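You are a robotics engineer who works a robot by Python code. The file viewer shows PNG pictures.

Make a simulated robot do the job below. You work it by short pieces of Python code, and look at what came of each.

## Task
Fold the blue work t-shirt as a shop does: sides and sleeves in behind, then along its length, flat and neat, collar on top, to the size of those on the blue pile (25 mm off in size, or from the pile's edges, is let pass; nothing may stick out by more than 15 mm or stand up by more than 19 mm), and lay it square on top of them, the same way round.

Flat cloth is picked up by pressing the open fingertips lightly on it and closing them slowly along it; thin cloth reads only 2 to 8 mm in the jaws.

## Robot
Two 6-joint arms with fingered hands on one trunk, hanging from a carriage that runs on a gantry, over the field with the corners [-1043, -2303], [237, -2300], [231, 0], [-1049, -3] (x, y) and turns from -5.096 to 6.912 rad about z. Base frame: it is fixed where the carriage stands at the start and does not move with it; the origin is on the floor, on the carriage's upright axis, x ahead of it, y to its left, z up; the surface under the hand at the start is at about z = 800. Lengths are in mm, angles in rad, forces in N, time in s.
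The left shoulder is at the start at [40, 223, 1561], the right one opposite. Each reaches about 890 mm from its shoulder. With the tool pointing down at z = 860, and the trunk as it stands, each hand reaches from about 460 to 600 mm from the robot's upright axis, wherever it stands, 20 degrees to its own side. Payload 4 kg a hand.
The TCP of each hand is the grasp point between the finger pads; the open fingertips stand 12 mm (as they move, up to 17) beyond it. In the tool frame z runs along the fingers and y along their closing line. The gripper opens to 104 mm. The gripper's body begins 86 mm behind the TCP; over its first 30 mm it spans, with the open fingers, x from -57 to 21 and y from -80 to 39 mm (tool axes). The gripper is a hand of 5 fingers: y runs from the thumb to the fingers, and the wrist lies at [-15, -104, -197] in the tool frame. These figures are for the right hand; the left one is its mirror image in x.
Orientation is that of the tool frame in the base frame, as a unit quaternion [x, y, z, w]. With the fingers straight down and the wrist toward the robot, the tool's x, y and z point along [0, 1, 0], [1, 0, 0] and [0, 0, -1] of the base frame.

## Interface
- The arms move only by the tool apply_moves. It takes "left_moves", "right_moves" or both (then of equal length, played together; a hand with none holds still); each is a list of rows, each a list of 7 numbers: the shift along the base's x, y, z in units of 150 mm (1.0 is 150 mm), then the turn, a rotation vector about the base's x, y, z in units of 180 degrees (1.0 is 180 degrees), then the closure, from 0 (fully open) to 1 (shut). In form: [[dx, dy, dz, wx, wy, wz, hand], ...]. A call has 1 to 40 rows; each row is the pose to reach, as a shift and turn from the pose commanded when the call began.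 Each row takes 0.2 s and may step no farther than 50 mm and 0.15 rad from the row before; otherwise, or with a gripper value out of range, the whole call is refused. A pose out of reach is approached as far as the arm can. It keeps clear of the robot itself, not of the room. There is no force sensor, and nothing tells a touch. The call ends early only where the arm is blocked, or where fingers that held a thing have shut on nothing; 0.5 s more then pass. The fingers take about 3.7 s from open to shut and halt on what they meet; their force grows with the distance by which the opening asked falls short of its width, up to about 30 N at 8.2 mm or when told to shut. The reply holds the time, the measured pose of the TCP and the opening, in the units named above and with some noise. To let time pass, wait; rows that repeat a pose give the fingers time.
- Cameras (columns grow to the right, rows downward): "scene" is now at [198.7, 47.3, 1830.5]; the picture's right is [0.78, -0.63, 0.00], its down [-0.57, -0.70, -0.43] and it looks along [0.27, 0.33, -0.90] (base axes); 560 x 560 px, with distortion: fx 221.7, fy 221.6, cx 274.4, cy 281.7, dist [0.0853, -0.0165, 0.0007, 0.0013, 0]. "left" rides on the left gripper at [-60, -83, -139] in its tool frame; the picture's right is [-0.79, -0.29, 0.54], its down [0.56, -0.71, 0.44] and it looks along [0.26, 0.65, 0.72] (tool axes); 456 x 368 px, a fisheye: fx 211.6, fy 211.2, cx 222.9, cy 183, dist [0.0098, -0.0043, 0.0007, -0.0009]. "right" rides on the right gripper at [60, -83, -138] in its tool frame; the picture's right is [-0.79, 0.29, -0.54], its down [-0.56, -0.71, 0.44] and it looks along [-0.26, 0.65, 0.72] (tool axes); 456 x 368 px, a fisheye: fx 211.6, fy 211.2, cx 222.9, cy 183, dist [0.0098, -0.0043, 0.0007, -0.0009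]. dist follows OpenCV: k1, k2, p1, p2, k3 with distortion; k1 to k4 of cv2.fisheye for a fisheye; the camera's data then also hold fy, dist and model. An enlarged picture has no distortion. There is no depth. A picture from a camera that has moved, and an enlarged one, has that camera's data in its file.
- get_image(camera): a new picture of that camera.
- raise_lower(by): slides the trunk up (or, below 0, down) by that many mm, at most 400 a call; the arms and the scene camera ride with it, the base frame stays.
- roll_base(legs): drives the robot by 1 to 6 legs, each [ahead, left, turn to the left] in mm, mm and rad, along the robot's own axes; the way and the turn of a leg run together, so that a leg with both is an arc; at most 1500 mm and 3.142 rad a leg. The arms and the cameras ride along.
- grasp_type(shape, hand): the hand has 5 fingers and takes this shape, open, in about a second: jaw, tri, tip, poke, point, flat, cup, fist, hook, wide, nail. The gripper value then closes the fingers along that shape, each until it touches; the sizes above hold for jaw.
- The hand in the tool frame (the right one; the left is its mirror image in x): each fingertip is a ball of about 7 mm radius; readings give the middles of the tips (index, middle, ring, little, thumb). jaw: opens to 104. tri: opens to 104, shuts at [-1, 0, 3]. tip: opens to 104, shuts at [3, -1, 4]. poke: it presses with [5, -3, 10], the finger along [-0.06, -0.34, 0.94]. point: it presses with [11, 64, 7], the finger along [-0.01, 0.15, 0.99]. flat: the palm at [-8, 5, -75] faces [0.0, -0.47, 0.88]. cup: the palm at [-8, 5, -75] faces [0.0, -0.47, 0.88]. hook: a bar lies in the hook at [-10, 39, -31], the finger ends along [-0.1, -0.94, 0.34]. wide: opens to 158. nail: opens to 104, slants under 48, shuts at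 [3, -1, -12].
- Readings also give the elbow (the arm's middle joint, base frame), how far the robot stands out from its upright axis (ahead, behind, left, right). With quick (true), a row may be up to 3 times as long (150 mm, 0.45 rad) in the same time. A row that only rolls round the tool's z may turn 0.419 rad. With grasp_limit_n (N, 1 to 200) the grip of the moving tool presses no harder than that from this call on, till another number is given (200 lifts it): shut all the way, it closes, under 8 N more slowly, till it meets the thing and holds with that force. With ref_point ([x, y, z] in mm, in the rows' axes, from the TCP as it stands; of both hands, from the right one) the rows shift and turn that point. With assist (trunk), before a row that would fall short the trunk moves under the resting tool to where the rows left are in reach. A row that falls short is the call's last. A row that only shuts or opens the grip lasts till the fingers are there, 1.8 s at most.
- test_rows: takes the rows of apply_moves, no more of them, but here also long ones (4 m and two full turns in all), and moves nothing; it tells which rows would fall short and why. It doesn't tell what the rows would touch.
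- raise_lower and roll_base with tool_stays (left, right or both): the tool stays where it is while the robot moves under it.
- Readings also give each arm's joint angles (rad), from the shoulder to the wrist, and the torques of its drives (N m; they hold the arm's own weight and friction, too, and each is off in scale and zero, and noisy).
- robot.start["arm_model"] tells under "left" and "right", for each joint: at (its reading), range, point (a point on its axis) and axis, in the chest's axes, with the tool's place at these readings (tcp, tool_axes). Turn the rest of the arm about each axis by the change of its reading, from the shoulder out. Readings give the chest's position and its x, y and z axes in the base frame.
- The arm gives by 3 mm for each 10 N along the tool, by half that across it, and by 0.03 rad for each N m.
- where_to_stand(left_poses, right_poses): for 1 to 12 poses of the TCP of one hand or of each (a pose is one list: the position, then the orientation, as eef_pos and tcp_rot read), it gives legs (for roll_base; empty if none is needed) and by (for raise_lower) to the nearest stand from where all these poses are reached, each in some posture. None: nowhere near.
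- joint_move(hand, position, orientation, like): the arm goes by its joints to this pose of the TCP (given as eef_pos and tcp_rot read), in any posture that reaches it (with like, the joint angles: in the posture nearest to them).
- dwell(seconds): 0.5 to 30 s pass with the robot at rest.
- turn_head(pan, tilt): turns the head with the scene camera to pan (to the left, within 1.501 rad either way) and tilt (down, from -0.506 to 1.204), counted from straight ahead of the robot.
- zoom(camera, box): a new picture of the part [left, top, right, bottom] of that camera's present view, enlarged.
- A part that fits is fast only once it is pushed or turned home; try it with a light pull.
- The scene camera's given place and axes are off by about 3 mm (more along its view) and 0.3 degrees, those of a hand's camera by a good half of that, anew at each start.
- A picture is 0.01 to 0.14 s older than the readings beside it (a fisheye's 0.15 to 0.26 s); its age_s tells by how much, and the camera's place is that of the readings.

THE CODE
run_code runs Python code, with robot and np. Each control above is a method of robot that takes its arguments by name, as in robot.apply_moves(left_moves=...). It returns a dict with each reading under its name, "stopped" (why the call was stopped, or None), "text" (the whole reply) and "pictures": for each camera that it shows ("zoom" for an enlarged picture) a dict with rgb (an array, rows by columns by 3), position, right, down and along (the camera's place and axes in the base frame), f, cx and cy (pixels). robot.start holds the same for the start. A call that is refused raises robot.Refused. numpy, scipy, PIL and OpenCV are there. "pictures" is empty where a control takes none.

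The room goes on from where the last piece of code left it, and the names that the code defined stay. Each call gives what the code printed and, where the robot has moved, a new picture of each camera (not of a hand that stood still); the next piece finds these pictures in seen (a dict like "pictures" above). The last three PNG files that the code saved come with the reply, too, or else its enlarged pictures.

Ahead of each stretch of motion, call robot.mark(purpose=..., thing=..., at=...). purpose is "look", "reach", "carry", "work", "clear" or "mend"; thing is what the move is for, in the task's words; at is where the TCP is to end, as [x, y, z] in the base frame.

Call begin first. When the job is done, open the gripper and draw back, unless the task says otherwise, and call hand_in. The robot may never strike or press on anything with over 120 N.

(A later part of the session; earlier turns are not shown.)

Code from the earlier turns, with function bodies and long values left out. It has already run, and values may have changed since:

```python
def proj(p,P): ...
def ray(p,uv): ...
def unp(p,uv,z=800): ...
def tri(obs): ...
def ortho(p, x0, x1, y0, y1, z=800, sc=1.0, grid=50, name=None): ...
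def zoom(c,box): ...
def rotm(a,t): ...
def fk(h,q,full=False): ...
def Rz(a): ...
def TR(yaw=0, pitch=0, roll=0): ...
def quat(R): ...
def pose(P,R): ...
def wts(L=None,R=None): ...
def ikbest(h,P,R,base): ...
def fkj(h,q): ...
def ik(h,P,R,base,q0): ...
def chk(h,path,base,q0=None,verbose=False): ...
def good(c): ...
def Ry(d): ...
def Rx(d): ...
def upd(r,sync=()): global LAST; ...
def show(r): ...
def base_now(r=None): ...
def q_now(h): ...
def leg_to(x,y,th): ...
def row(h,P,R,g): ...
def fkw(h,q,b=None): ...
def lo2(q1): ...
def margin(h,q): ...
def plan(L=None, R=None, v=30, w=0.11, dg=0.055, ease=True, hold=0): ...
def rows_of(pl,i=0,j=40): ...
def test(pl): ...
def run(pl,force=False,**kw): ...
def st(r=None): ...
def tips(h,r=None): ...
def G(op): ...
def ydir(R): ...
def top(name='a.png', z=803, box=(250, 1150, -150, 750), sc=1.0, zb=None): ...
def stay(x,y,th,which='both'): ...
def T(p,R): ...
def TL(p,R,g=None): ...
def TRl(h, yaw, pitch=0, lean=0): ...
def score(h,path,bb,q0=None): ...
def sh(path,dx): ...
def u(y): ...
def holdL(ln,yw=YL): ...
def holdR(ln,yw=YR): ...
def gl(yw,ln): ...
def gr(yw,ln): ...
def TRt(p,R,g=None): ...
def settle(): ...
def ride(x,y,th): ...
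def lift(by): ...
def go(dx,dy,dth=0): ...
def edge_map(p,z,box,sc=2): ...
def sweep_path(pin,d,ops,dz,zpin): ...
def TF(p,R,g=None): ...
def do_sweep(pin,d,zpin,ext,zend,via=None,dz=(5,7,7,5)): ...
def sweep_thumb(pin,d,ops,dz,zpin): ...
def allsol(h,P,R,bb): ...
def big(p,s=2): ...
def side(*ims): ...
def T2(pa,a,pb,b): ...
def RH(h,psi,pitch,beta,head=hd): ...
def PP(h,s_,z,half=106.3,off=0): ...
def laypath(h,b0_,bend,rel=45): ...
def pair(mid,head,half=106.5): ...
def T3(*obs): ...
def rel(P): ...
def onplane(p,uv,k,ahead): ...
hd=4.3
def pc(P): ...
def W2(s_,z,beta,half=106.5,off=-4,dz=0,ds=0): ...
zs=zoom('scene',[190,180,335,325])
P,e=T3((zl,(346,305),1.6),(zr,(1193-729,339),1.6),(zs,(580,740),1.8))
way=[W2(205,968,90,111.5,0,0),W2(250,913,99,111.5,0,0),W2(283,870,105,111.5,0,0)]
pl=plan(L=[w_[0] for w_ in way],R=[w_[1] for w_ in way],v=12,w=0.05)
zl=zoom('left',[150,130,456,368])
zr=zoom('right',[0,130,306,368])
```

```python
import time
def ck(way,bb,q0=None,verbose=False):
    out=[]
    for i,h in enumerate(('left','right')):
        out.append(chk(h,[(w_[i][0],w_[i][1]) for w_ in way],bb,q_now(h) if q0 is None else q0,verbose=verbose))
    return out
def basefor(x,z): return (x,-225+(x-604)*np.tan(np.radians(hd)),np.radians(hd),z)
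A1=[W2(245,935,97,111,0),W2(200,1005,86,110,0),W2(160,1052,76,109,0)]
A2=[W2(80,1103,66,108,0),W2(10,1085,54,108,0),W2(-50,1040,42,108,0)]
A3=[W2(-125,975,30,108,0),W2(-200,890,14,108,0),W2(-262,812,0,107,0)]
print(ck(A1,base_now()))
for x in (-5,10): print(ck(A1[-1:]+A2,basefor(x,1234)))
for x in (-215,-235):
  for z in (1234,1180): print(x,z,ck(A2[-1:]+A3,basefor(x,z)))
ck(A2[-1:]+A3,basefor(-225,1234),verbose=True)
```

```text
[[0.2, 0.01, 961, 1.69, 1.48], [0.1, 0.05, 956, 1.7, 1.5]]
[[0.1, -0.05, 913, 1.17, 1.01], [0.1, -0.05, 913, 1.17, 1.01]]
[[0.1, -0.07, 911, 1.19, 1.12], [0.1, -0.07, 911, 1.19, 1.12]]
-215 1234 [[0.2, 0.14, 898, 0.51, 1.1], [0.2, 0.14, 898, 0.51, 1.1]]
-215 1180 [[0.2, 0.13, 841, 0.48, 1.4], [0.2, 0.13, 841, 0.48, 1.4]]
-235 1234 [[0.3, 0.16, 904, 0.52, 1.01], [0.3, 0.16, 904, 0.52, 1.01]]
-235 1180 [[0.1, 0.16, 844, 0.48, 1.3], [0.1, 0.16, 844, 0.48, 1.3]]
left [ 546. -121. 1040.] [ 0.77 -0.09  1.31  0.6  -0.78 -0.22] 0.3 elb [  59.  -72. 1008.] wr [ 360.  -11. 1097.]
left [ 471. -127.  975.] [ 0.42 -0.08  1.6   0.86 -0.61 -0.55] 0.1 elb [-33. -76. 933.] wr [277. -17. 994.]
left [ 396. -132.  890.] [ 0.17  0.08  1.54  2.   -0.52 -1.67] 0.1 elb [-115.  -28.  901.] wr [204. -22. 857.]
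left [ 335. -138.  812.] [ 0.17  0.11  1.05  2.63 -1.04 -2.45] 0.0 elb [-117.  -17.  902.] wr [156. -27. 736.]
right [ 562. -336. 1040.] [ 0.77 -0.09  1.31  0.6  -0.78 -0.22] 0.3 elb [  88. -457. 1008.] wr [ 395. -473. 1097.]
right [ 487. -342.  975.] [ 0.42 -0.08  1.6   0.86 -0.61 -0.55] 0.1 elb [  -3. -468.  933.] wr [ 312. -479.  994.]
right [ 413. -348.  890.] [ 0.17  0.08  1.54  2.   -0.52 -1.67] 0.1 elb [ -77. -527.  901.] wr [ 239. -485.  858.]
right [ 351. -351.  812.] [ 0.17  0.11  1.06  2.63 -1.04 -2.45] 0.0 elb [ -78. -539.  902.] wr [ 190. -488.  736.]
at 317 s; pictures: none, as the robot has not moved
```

```python
def runway(way,v=14,w=0.06,**kw):
    pl=plan(L=[w_[0] for w_ in way],R=[w_[1] for w_ in way],v=v,w=w,**kw); return run(pl)
robot.mark(purpose='mend',thing='blue t-shirt, bulging lower half',at=[335,-138,812])
runway(A1,v=18)
bb=basefor(0,1234); stay(bb[0],bb[1],bb[2])
runway(A2,v=18); st()
zs=zoom('scene',[170,200,370,400]); big(zs,1.8).save('a.png')
```

```text
NOT RUN ["left hand would fall short: row 13, 14, 15 (row 13: the arm would meet the robot's body; short by 19.0 mm and 0.052 rad; the last pose is in reach with the trunk moved by -50.0 mm; with assist the robot looks for a place from which the rows are in reach)", "right hand would fall short: row 13, 14, 15 (row 13: the arm would meet the robot's body; short by 20.0 mm and 0.052 rad; the last pose is in reach with the trunk moved by -50.0 mm; with assist the robot looks for a place from which the rows are in reach)"]
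Traceback (most recent call last):
  File "code142", line 6, in <module>
    runway(A2,v=18); st()
    ~~~~~~^^^^^^^^^
  File "code142", line 2, in runway
    pl=plan(L=[w_[0] for w_ in way],R=[w_[1] for w_ in way],v=v,w=w,**kw); return run(pl)
                                                                                  ~~~^^^^
  File "code19", line 37, in run
    print('NOT RUN',t);raise RuntimeError('short')
                       ^^^^^^^^^^^^^^^^^^^^^^^^^^^
RuntimeError: short
at 325 s; pictures: scene, right, left
```

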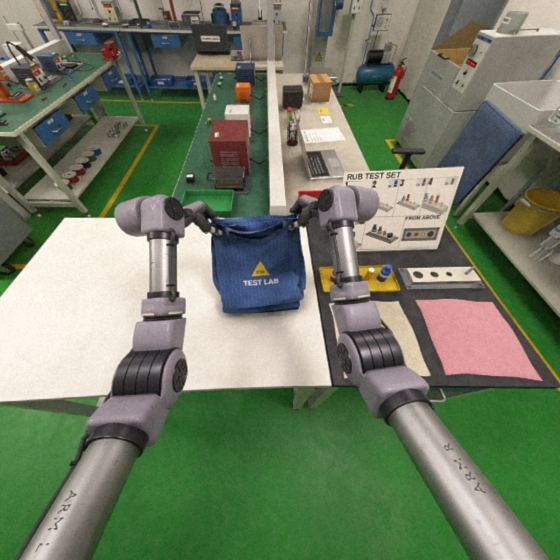

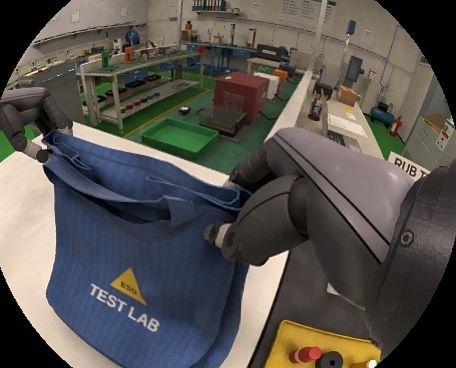

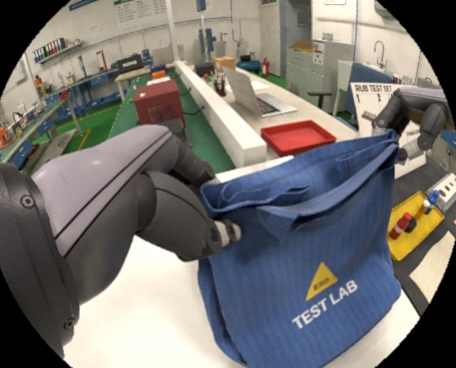

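```python
st()
zl=zoom('left',[180,110,420,330]); zr=zoom('right',[30,110,270,330]); side(big(zl,1.6),big(zr,1.6)).save('a.png')
zs=zoom('scene',[195,195,325,325]); big(zs,1.8).save('b.png')
A2=[W2(80,1103,66,108,0),W2(35,1097,58,108,0),W2(-5,1076,51,108,0)]
print(test(plan(L=[w_[0] for w_ in A2],R=[w_[1] for w_ in A2],v=18,w=0.06)))
A3=[W2(-60,1032,41,108,0),W2(-125,975,30,108,0),W2(-200,890,14,108,0),W2(-262,812,0,107,0)]
ck(A2[-1:]+A3,basefor(-245,1234),verbose=True)
```

```text
left pos [757.6, -104.7, 1051.9] err [0. 0. 0.] open 3.2 q [1.052, -0.084, 0.0, 1.051, 0.424, -1.295, 0.194] tq [27.7, -1.22, 0.32, 11.51, -0.52, 1.04, -0.04]
right pos [773.9, -322.0, 1052.1] err [0. 0. 0.] open 2.8 q [1.052, -0.089, 0.0, 1.052, 0.408, -1.295, 0.199] tq [18.16, -1.3, -0.46, 7.11, -0.36, 1.08, 0.2]
base [ 2.3000e+00 -2.7030e+02  7.4000e-02  1.2344e+03] t 325.2
['every row is in reach']
left [ 591. -118. 1076.] [ 1.14 -0.07  0.78  0.62 -0.77 -0.19] 0.0 elb [ 104.  -63. 1118.] wr [ 416.   -7. 1160.]
left [ 536. -122. 1032.] [ 0.78 -0.08  1.25  0.65 -0.73 -0.27] 0.1 elb [  43.  -71. 1013.] wr [ 349.  -12. 1086.]
left [ 471. -127.  975.] [ 0.48 -0.07  1.51  0.9  -0.59 -0.59] 0.0 elb [-35. -73. 944.] wr [277. -17. 994.]
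left [ 396. -132.  890.] [ 0.24  0.08  1.45  2.03 -0.53 -1.71] 0.1 elb [-114.  -28.  908.] wr [204. -22. 857.]
left [ 335. -138.  812.] [ 0.25  0.11  0.95  2.63 -1.06 -2.47] 0.0 elb [-112.  -18.  910.] wr [156. -27. 736.]
right [ 607. -333. 1076.] [ 1.14 -0.07  0.78  0.62 -0.76 -0.19] 0.0 elb [ 134. -460. 1119.] wr [ 451. -469. 1160.]
right [ 552. -337. 1032.] [ 0.78 -0.08  1.25  0.65 -0.73 -0.27] 0.1 elb [  72. -461. 1013.] wr [ 384. -474. 1086.]
right [ 487. -342.  975.] [ 0.48 -0.07  1.51  0.9  -0.59 -0.59] 0.0 elb [  -5. -471.  944.] wr [ 312. -479.  994.]
right [ 413. -348.  890.] [ 0.24  0.08  1.45  2.03 -0.53 -1.71] 0.1 elb [ -76. -527.  908.] wr [ 239. -485.  858.]
right [ 351. -351.  812.] [ 0.25  0.11  0.95  2.63 -1.06 -2.47] 0.0 elb [ -73. -537.  910.] wr [ 190. -488.  736.]
at 326 s; pictures: scene, a.png, b.png
```

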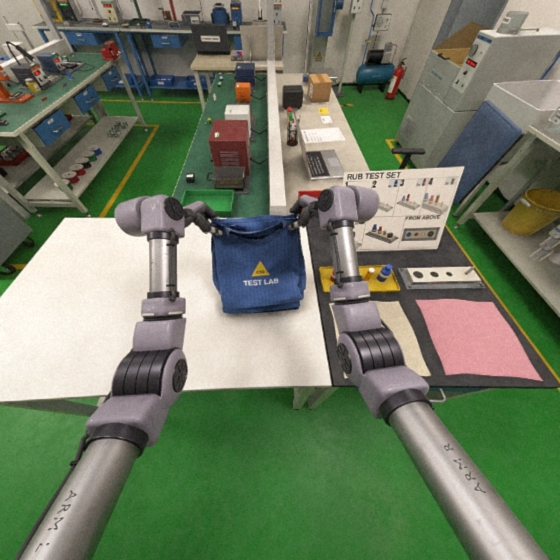

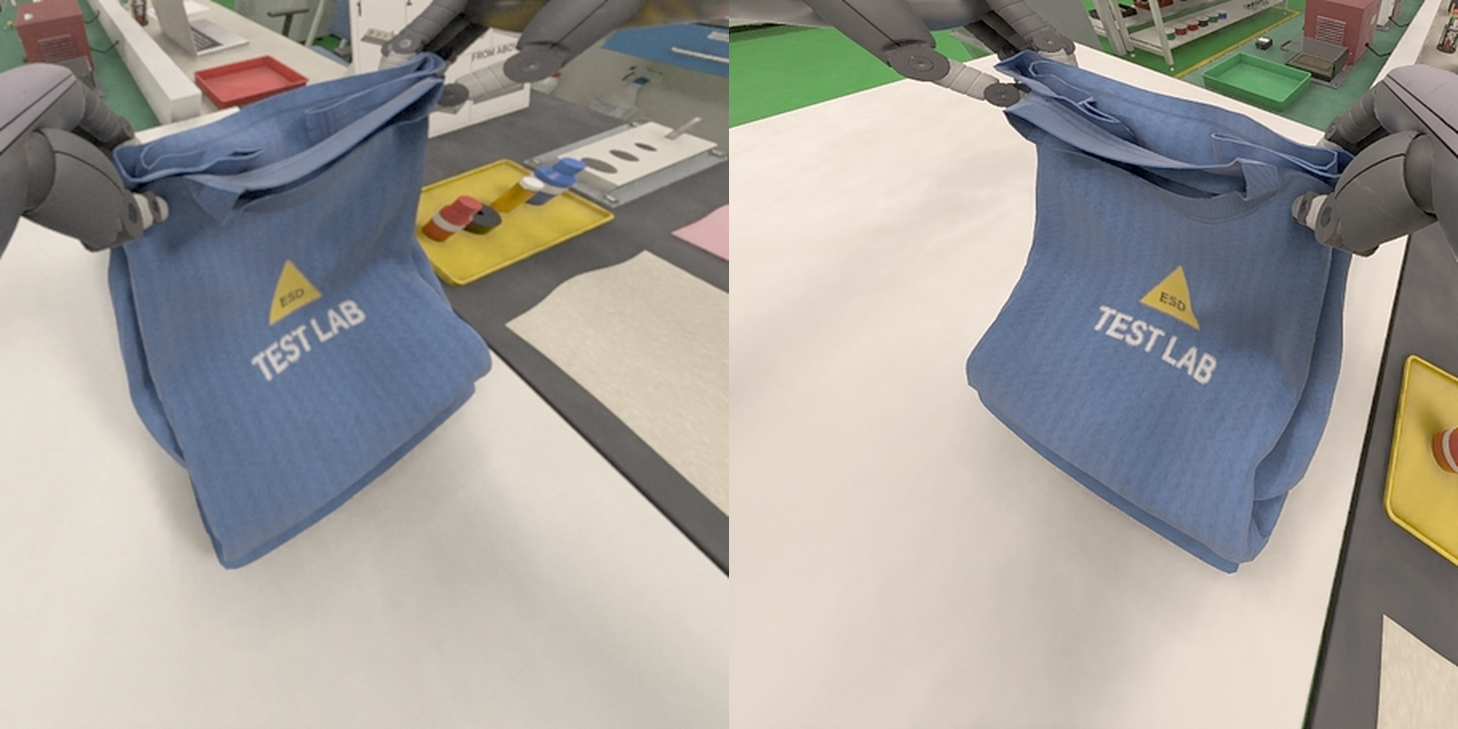

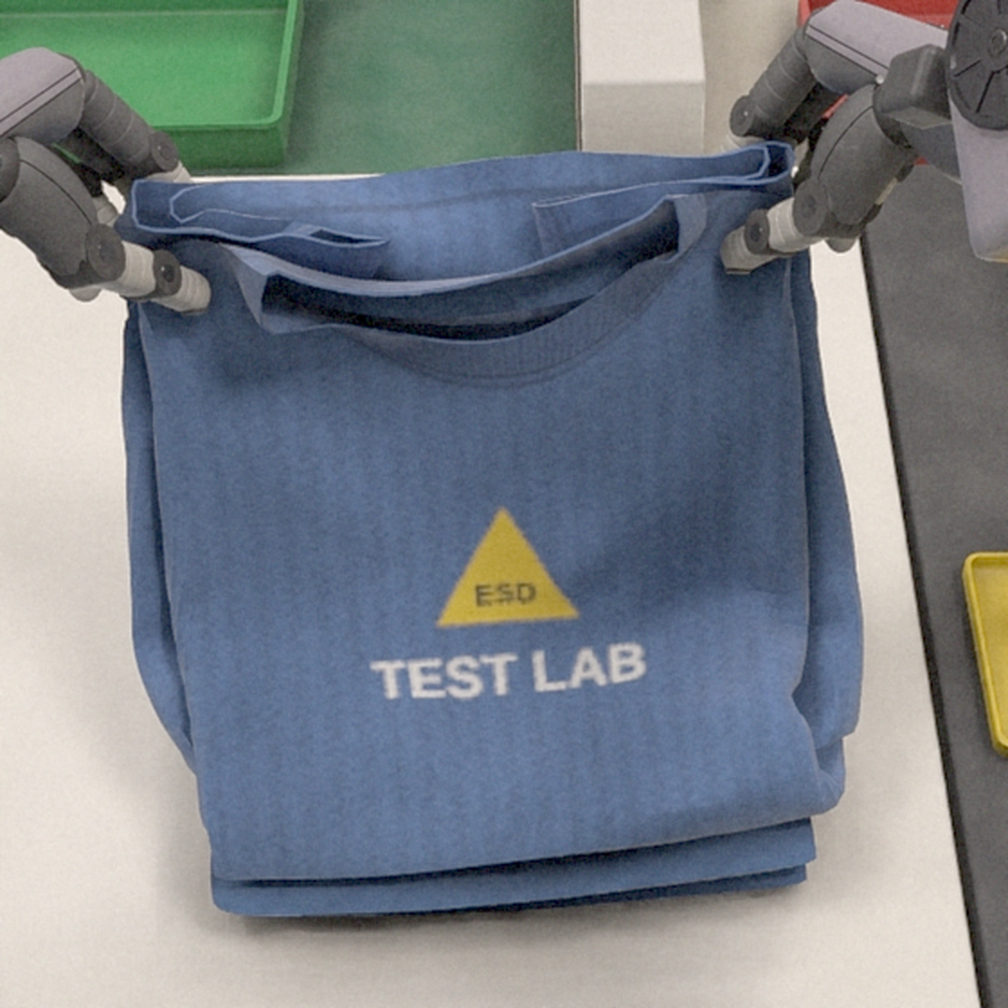

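```python
robot.mark(purpose='mend',thing='blue t-shirt, bulging lower half',at=[335,-138,812])
runway(A2,v=18)
bb=basefor(-245,1234); stay(bb[0],bb[1],bb[2]); st()
runway(A3,v=16); st()
top('a.png',z=820,box=(260,1000,-440,0),sc=1.5)
zs=zoom('scene',[195,215,335,355]); big(zs,1.8).save('b.png')
```

```text
left pos [590.4, -117.1, 1076.5] err [0. 0. 0.] open 3.0 q [1.143, -0.07, 0.0, 0.775, 0.613, -0.761, -0.188] tq [28.82, -1.34, 0.23, 12.78, -0.46, 1.04, 0.02]
right pos [606.5, -333.0, 1076.0] err [0. 0. 0.] open 2.3 q [1.141, -0.07, 0.0, 0.778, 0.613, -0.761, -0.187] tq [20.01, -0.23, -0.19, 6.83, -0.41, 1.16, 0.24]
base [-2.4610e+02 -2.8870e+02  7.6000e-02  1.2344e+03] t 334.6
left pos [334.6, -137.5, 812.3] err [-0.1  0.4  0.3] open 2.3 q [0.248, 0.108, 0.0, 0.949, 2.628, -1.059, -2.466] tq [15.31, 0.99, 0.18, 10.27, 1.3, -0.78, 0.05]
right pos [351.3, -351.5, 812.6] err [ 0.5 -0.2  0.6] open 2.1 q [0.251, 0.11, 0.0, 0.946, 2.628, -1.065, -2.47] tq [9.2, 2.07, -0.73, 6.62, 1.36, -0.86, 0.28]
base [-2.4610e+02 -2.8870e+02  7.6000e-02  1.2344e+03] t 340.1
at 340 s; pictures: scene, right, left, a.png, b.png
```

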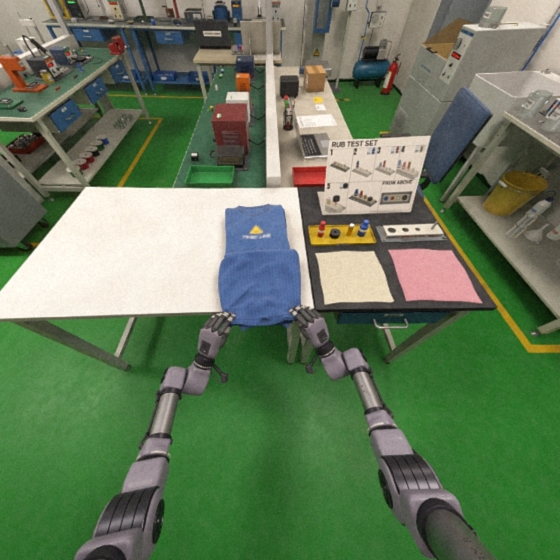

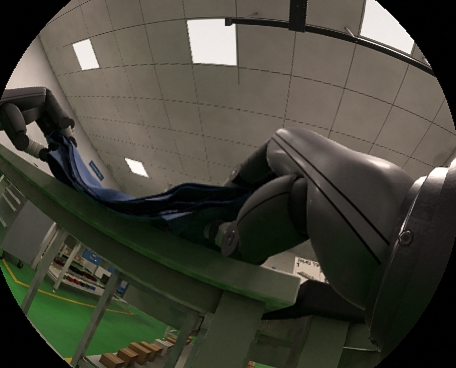

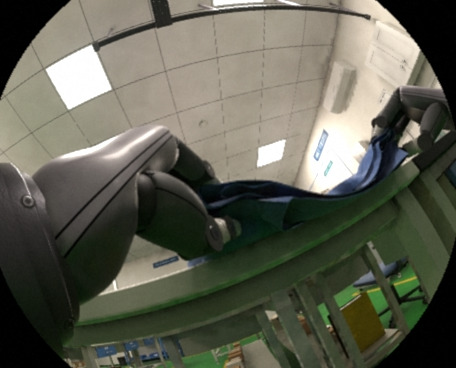

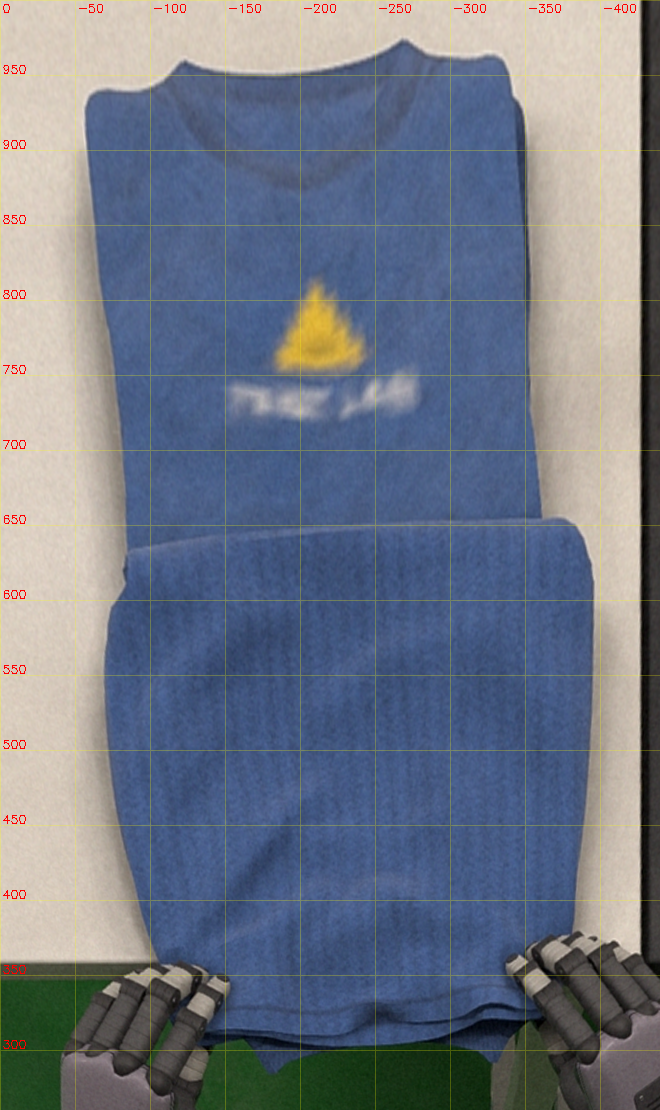

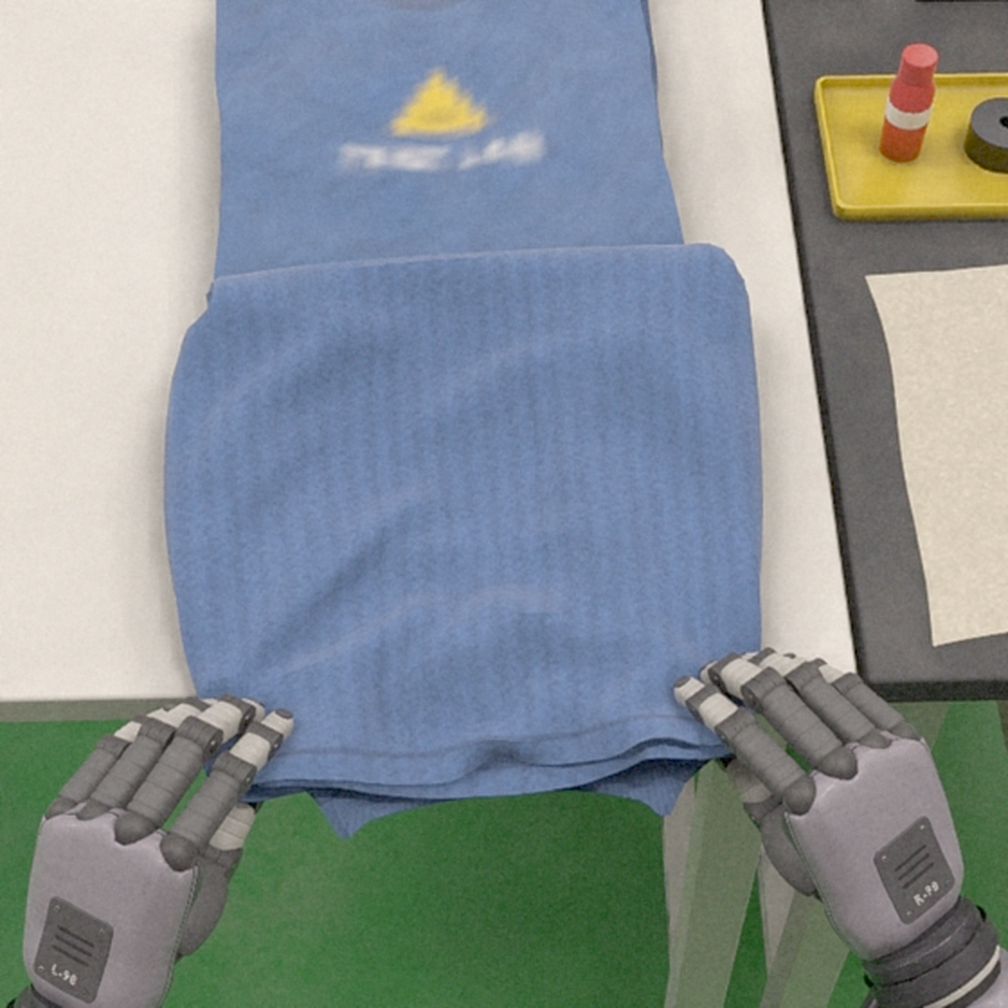

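```python
robot.mark(purpose='mend',thing='blue t-shirt hem',at=[290,-128,790])
pl=plan(L=[(np.array([334,-138,803.]),None,G(45)),(np.array([325,-136,792.]),None,G(90)),(np.array([290,-128,790.]),None,G(90))],
        R=[(np.array([350,-351,806.]),None,G(45)),(np.array([340,-354,798.]),None,G(90)),(np.array([295,-366,798.]),None,G(90))],v=14,dg=0.055,ease=False,hold=1)
run(pl); st(); print(tips('left')[4],tips('right')[4])
zs=zoom('scene',[205,290,315,345]); big(zs,1.8).save('c.png')
```

```text
left pos [290.7, -127.8, 790.3] err [0.7 0.2 0.3] open 91.3 q [0.143, 0.136, 0.0, 1.002, 2.669, -1.108, -2.489] tq [13.24, 0.78, 0.08, 9.44, 1.46, -0.99, 0.04]
right pos [295.6, -366.1, 798.6] err [ 0.6 -0.1  0.6] open 90.2 q [0.08, 0.14, 0.0, 1.115, 2.665, -1.061, -2.471] tq [8.6, 1.87, 0.98, 6.43, 1.54, -1.11, 0.15]
base [-2.4580e+02 -2.8870e+02  7.6000e-02  1.2344e+03] t 344.8
[ 286.34807469 -126.38203604  737.20207043] [ 292.72629888 -369.08386393  745.94975406]
at 345 s; pictures: scene, right, left, c.png
```

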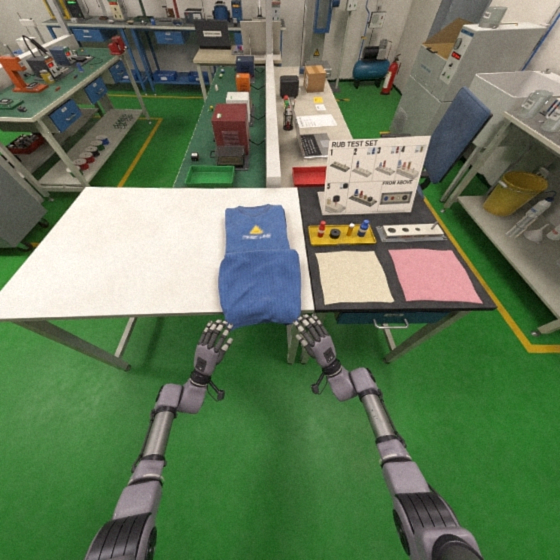

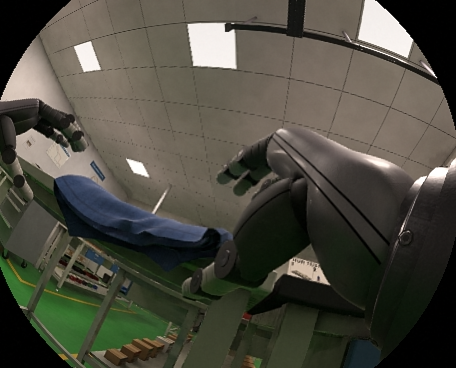

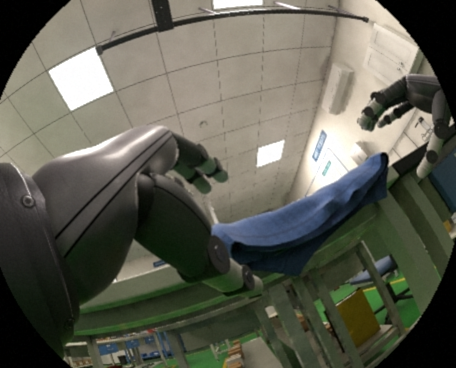

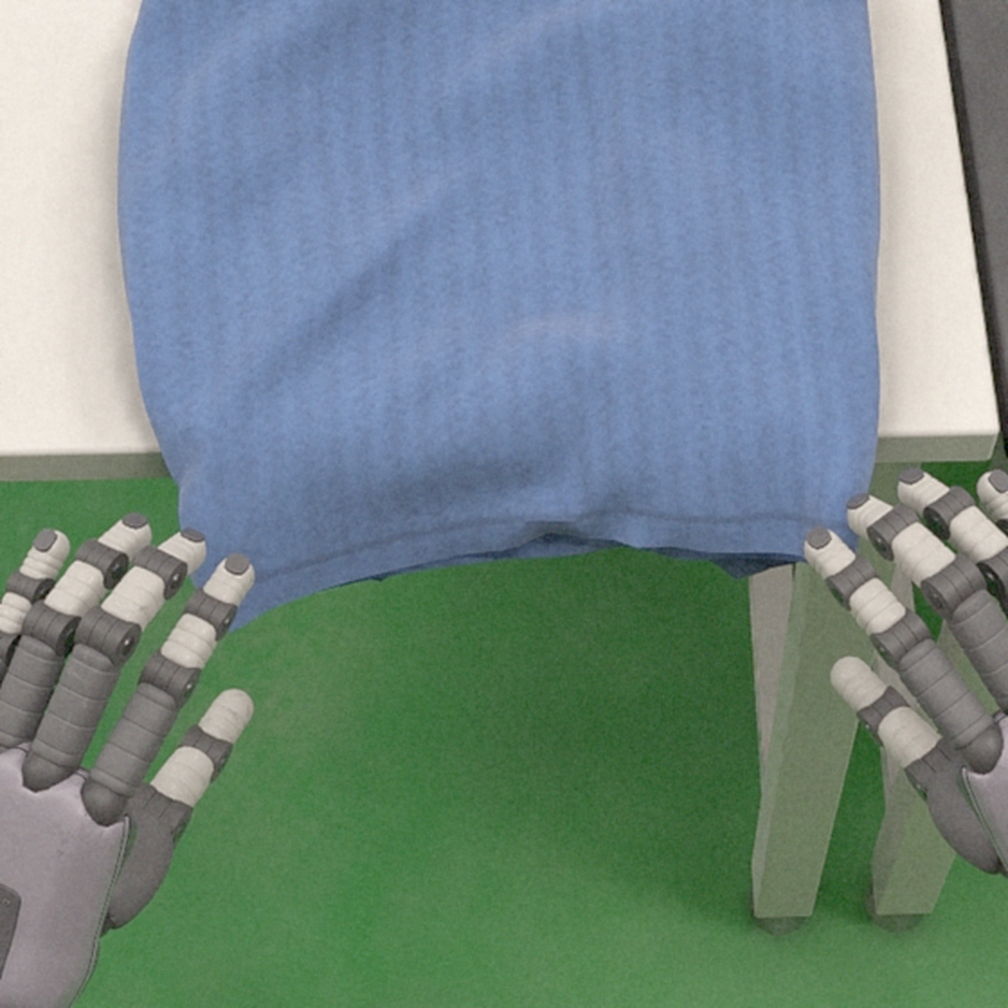

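```python
zl1=zoom('left',[205,195,315,290]); zl2=zoom('left',[330,140,405,215]); zr1=zoom('right',[40,165,120,245]); zr2=zoom('right',[135,200,245,290])
side(big(zl1,1.5),big(zr1,1.5)).save('a.png'); side(big(zl2,1.5),big(zr2,1.5)).save('b.png')
zl3=zoom('left',[265,165,365,265]); zr3=zoom('right',[85,185,185,285]); side(big(zl3,1.5),big(zr3,1.5)).save('c.png')
```

```text
at 345 s; pictures: a.png, b.png, c.png
```

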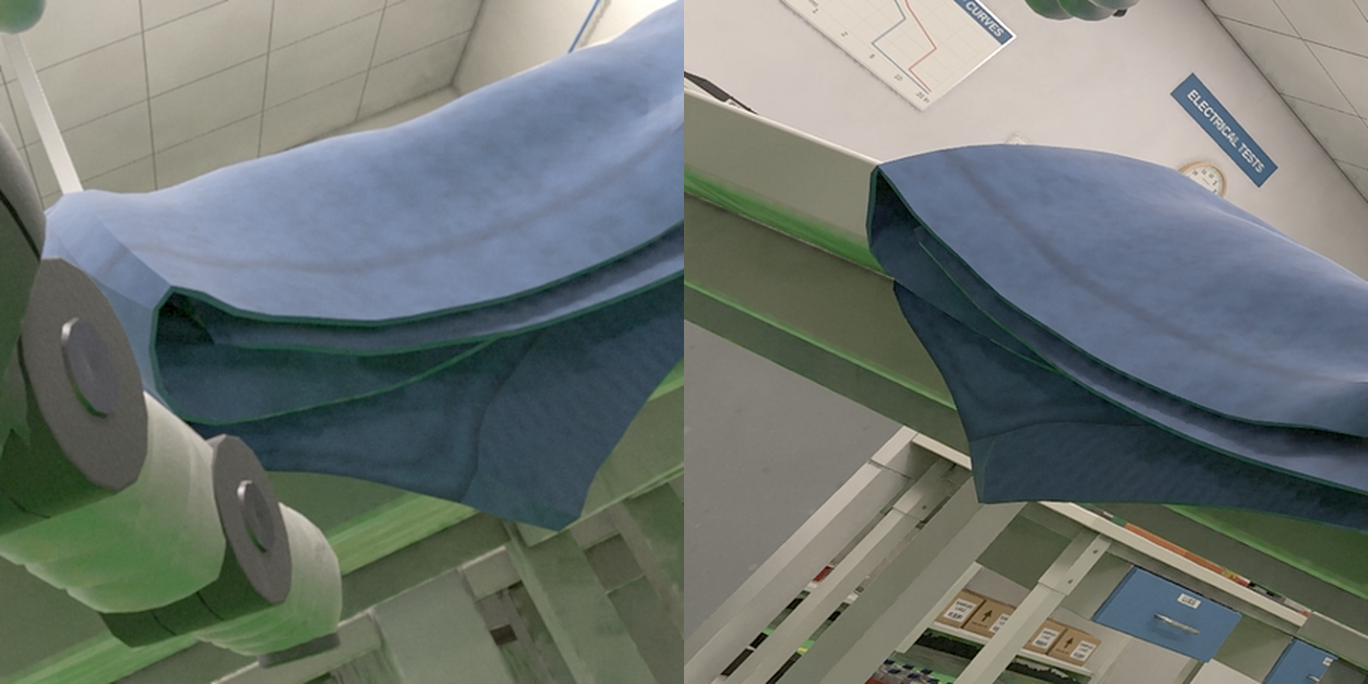

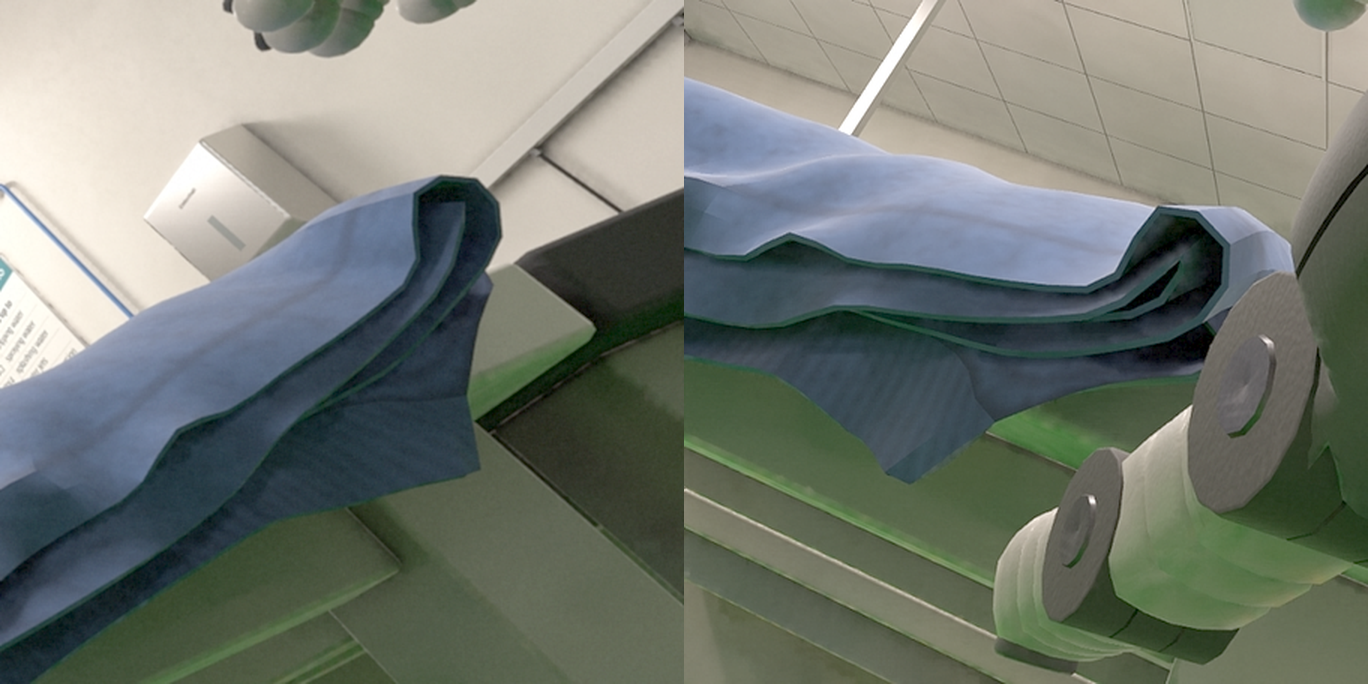

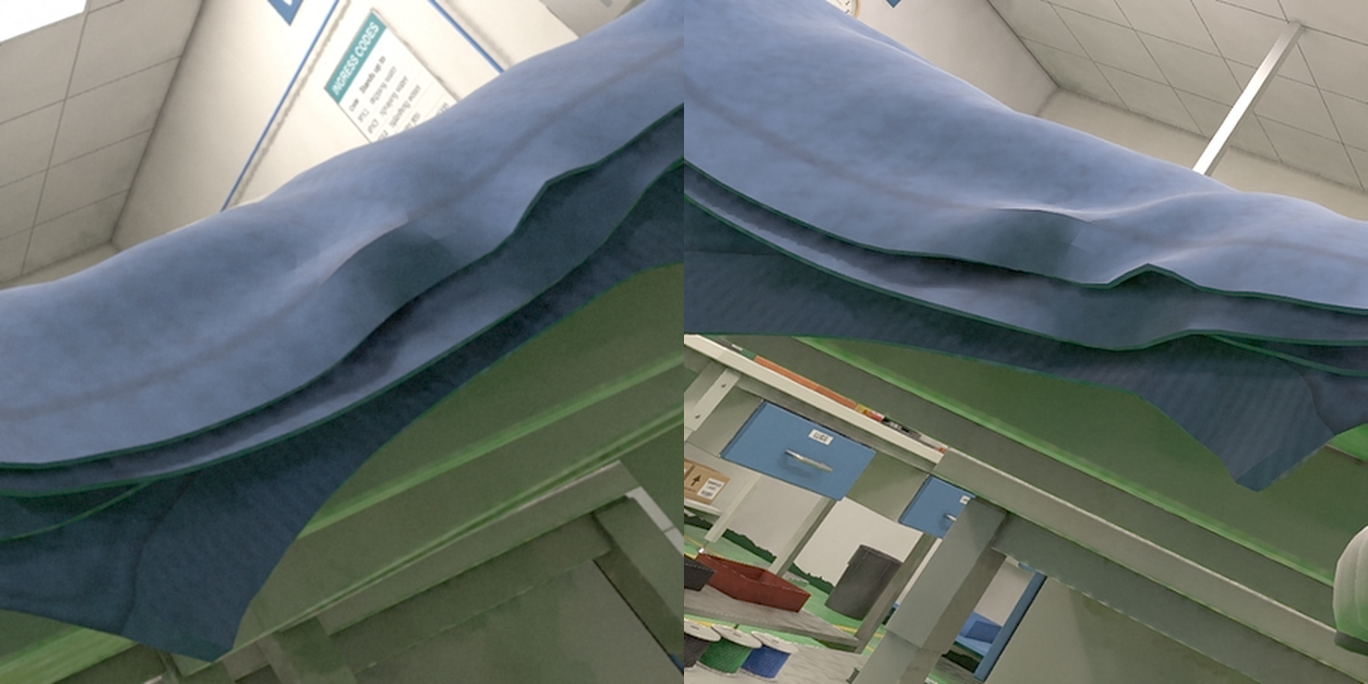

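```python
s=1.5
for nm,a in (('L loop top',(zl1,(172,288),zr1,(878,166))),('L loop bot',(zl1,(157,392),zr1,(868,240))),('L flap low',(zl1,(205,423),zr1,(890,277))),('L inner tip',(zl1,(210,342),zr1,(918,238))),('L seam',(zl1,(463,502),zr1,(972,442))),('L tip',(zl1,(570,528),zr1,(980,503))),
   ('R loop top',(zl2,(441,176),zr2,(1160,207))),('R loop out',(zl2,(500,235),zr2,(1228,275))),('R kink',(zl2,(415,260),zr2,(1115,277))),('R peak',(zl2,(177,429),zr2,(790,235))),('R inner tip',(zl2,(463,203),zr2,(1180,263))),('R seam',(zl2,(467,397),zr2,(995,418))),('R tip',(zl2,(479,470),zr2,(912,483))),('R sh',(zl2,(492,285),zr2,(1215,365)))):
    print(nm,T2(*a))
def ony(p,uv,y):
    o=np.array(p['position']); a=unp(p,uv,o[2]+50); d=a-o
    if d[0]<0: d=-d
    return np.round(o+d*(y-o[1])/d[1],1)
def curve3(pa,ca,pb,cb):
    # for each point of curve a, the best point on curve b
    cb=np.array(cb,float); tt=np.linspace(0,len(cb)-1,200); cbb=np.c_[np.interp(tt,range(len(cb)),cb[:,0]),np.interp(tt,range(len(cb)),cb[:,1])]
    for a in ca:
        best=min(((np.abs(e).max(),P) for P,e in (tri([(pa,(a[0]/s,a[1]/s)),(pb,((q[0]-684)/s,q[1]/s))]) for q in cbb)),key=lambda t:t[0])
        print('  ',a,np.round(best[1],1),round(best[0],1))
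print('L flap'); curve3(zl1,[(175,415),(205,423),(270,420),(340,402),(420,376)],zr1,[(868,240),(878,262),(890,277),(940,310),(1000,345),(1050,370)])
print('L shoulder'); curve3(zl1,[(270,470),(330,474),(400,487)],zr1,[(893,283),(900,310),(930,355),(955,400),(972,442)])
print('R flap'); curve3(zl2,[(470,287),(437,325),(395,365),(350,390)],zr2,[(1228,275),(1215,310),(1180,340),(1110,355),(1020,355),(940,337),(850,310)])
print('R shoulder'); curve3(zl2,[(482,315),(474,350)],zr2,[(1215,365),(1190,372),(1120,383),(1050,400),(995,418)])
print('L sh corner',ony(zr1,((893-684)/s,283/s),-122))
```

```text
L loop top (array([ 300. , -130.4,  778. ]), np.float64(5.3))
L loop bot (array([ 315.3, -123.3,  766.9]), np.float64(11.0))
L flap low (array([ 321.9, -129. ,  761.7]), np.float64(8.3))
L inner tip (array([ 315.7, -134.3,  771.2]), np.float64(9.5))
L seam (array([ 339.5, -165.2,  738.4]), np.float64(4.4))
L tip (array([ 340. , -179.3,  728.7]), np.float64(4.0))
R loop top (array([ 307.1, -355.5,  799.6]), np.float64(7.5))
R loop out (array([ 317.2, -368.1,  791.7]), np.float64(10.4))
R kink (array([ 319.8, -349.7,  790.2]), np.float64(6.1))
R peak (array([ 329.6, -287.2,  779.8]), np.float64(5.2))
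R inner tip (array([ 312.6, -360.7,  794.3]), np.float64(8.9))
R seam (array([ 326.6, -339.4,  763.6]), np.float64(3.4))
R tip (array([ 329.2, -330.8,  750.8]), np.float64(4.5))
R sh (array([ 328.4, -369.1,  783.3]), np.float64(0.2))
L flap
   (175, 415) [ 315.1 -124.5  764.7] 2.4
   (205, 423) [ 315.3 -128.4  762.5] 0.1
   (270, 420) [ 315.5 -137.9  759.2] 0.1
   (340, 402) [ 316.3 -149.3  757.6] 0.1
   (420, 376) [ 315.9 -162.5  756.3] 0.1
L shoulder
   (270, 470) [ 326.2 -136.   754.1] 0.1
   (330, 474) [ 328.8 -145.   750.3] 0.1
   (400, 487) [ 333.1 -155.3  744.8] 0.1
R flap
   (470, 287) [ 326.2 -362.1  784.1] 0.1
   (437, 325) [ 330.8 -353.7  780.7] 0.1
   (395, 365) [ 335.  -343.   777.6] 0.1
   (350, 390) [ 342.4 -337.8  778.2] 0.1
R shoulder
   (482, 315) [ 328.9 -361.5  778.6] 0.1
   (474, 350) [ 328.  -351.7  772.4] 0.1
L sh corner [ 328.5 -122.   759.6]
at 345 s; pictures: none, as the robot has not moved
```

```python
robot.mark(purpose='mend',thing='blue t-shirt hem',at=[338,-169,794])
pl=plan(L=[(np.array([305,-153,793.]),None,None),(np.array([338,-169,794.]),None,None)],
        R=[(np.array([305,-352,812.]),None,None),(np.array([341,-329,813.]),None,None)],v=10)
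run(pl); st(); print(tips('left')[4],tips('right')[4])
pL=robot.get_image(camera='left')['pictures']['left']; pR=robot.get_image(camera='right')['pictures']['right']
def around(cam,P,half=45):
    p=robot.get_image(camera=cam)['pictures'][cam]; uv=np.ravel(proj(p,np.array(P,float))); H,W=p['rgb'].shape[:2]
    x0=int(np.clip(uv[0]-half,0,W-2*half)); y0=int(np.clip(uv[1]-half,0,H-2*half))
    return zoom(cam,[x0,y0,x0+2*half,y0+2*half])
tl,tr=tips('left')[4],tips('right')[4]
side(big(around('left',tl+[0,0,15],60),1.5),big(around('right',tl+[0,0,15],45),1.5)).save('a.png')
side(big(around('left',tr+[0,0,15],45),1.5),big(around('right',tr+[0,0,15],60),1.5)).save('b.png')
```

```text
left pos [338.0, -168.8, 794.0] err [0.  0.2 0. ] open 91.3 q [0.309, 0.051, 0.0, 0.787, 2.621, -1.133, -2.555] tq [15.33, -0.57, 0.21, 10.4, 1.34, -0.89, 0.05]
right pos [341.0, -329.4, 813.2] err [ 0.  -0.4  0.2] open 90.2 q [0.216, 0.07, 0.0, 1.004, 2.602, -1.033, -2.48] tq [8.39, 0.03, 0.41, 6.6, 1.49, -0.86, 0.3]
base [-2.4610e+02 -2.8870e+02  7.6000e-02  1.2344e+03] t 347.2
[ 333.69064202 -167.44770173  740.89688594] [ 338.12629888 -332.38386393  760.54975406]
at 347 s; pictures: scene, right, left, a.png, b.png
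```

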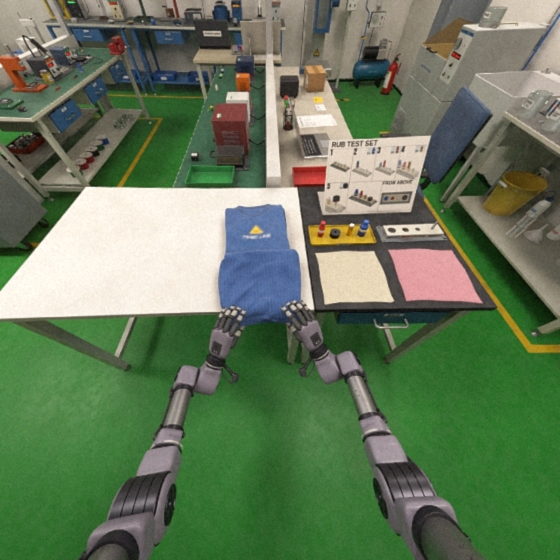

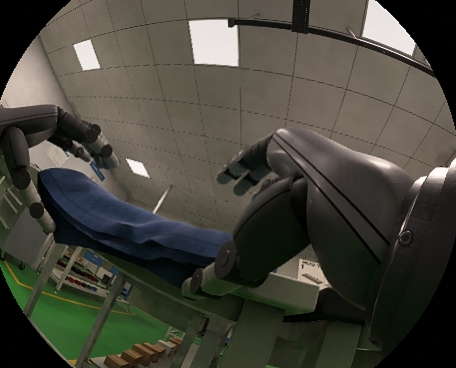

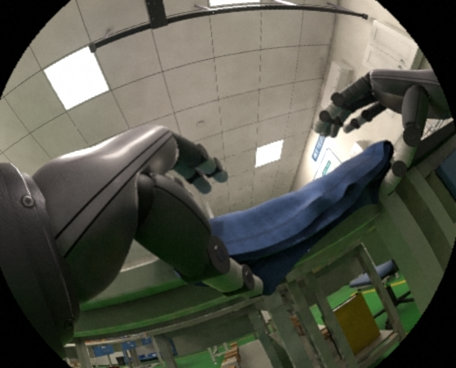

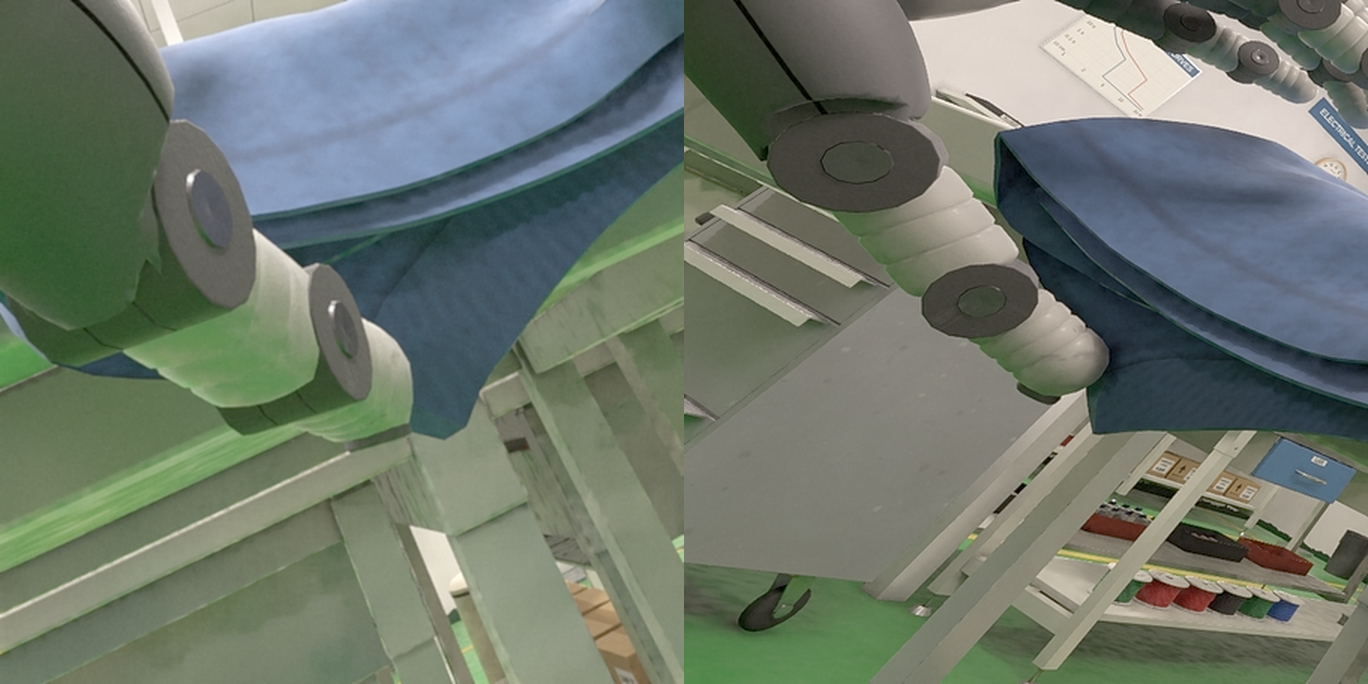

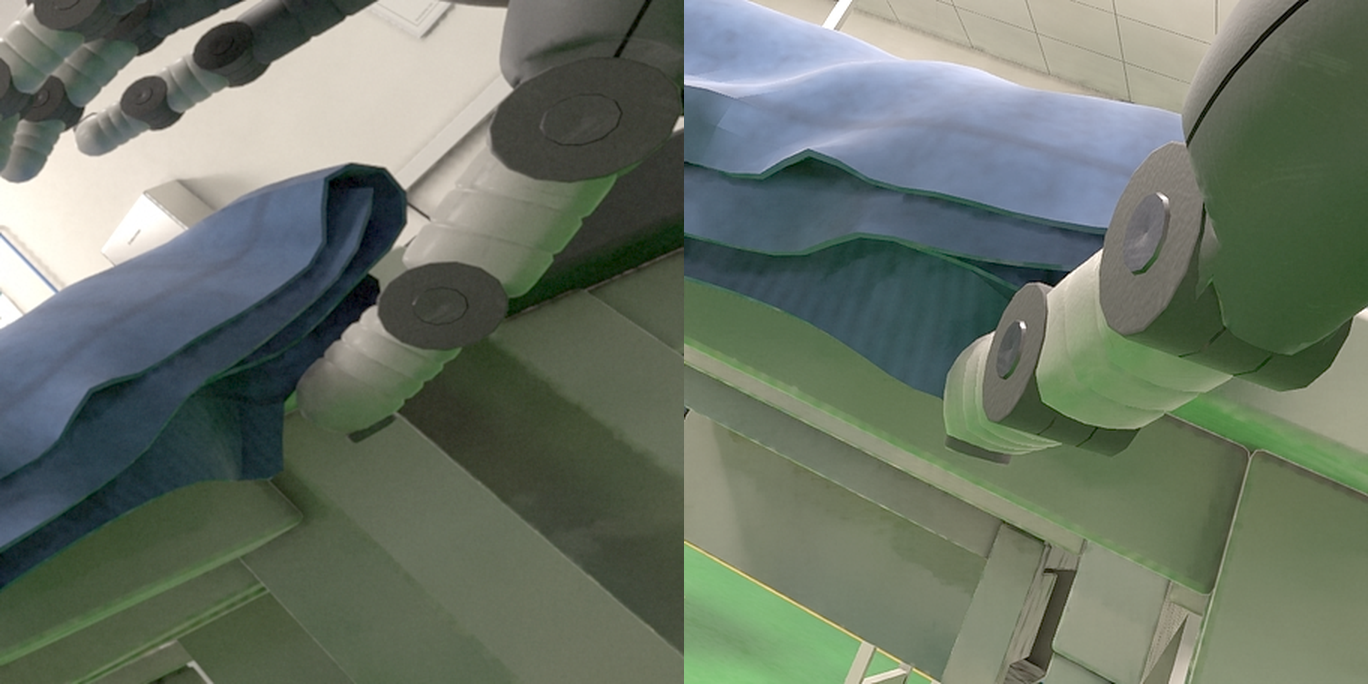

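```python
pl=plan(L=[(np.array([338,-170,797.]),None,G(70)),(np.array([336,-169,811.]),None,G(42))],
        R=[(np.array([339,-325,814.]),None,G(70)),(np.array([339,-326,819.]),None,G(42))],v=8,dg=0.045,ease=False,hold=1)
run(pl); st(); tl,tr=tips('left')[4],tips('right')[4]; print(tl,tr)
side(big(around('left',tl+[0,0,0],60),1.5),big(around('right',tl+[0,0,0],45),1.5)).save('a.png')
side(big(around('left',tr+[0,0,0],45),1.5),big(around('right',tr+[0,0,0],60),1.5)).save('b.png')
```

```text
left pos [335.4, -169.2, 810.4] err [-0.6 -0.2 -0.6] open 40.7 q [0.248, 0.051, 0.0, 0.949, 2.597, -1.044, -2.498] tq [16.0, -0.85, 0.12, 10.0, 1.54, -1.03, -0.02]
right pos [339.1, -326.1, 819.0] err [ 0.1 -0.1 -0. ] open 40.0 q [0.197, 0.065, 0.0, 1.054, 2.588, -1.002, -2.464] tq [10.07, -0.19, -0.78, 6.28, 1.68, -1.13, 0.2]
base [-2.4640e+02 -2.8880e+02  7.6000e-02  1.2344e+03] t 350.5
[ 335.05584648 -168.41052277  784.83091155] [ 338.19601207 -326.6281679   791.06804975]
at 351 s; pictures: scene, right, left, a.png, b.png
```

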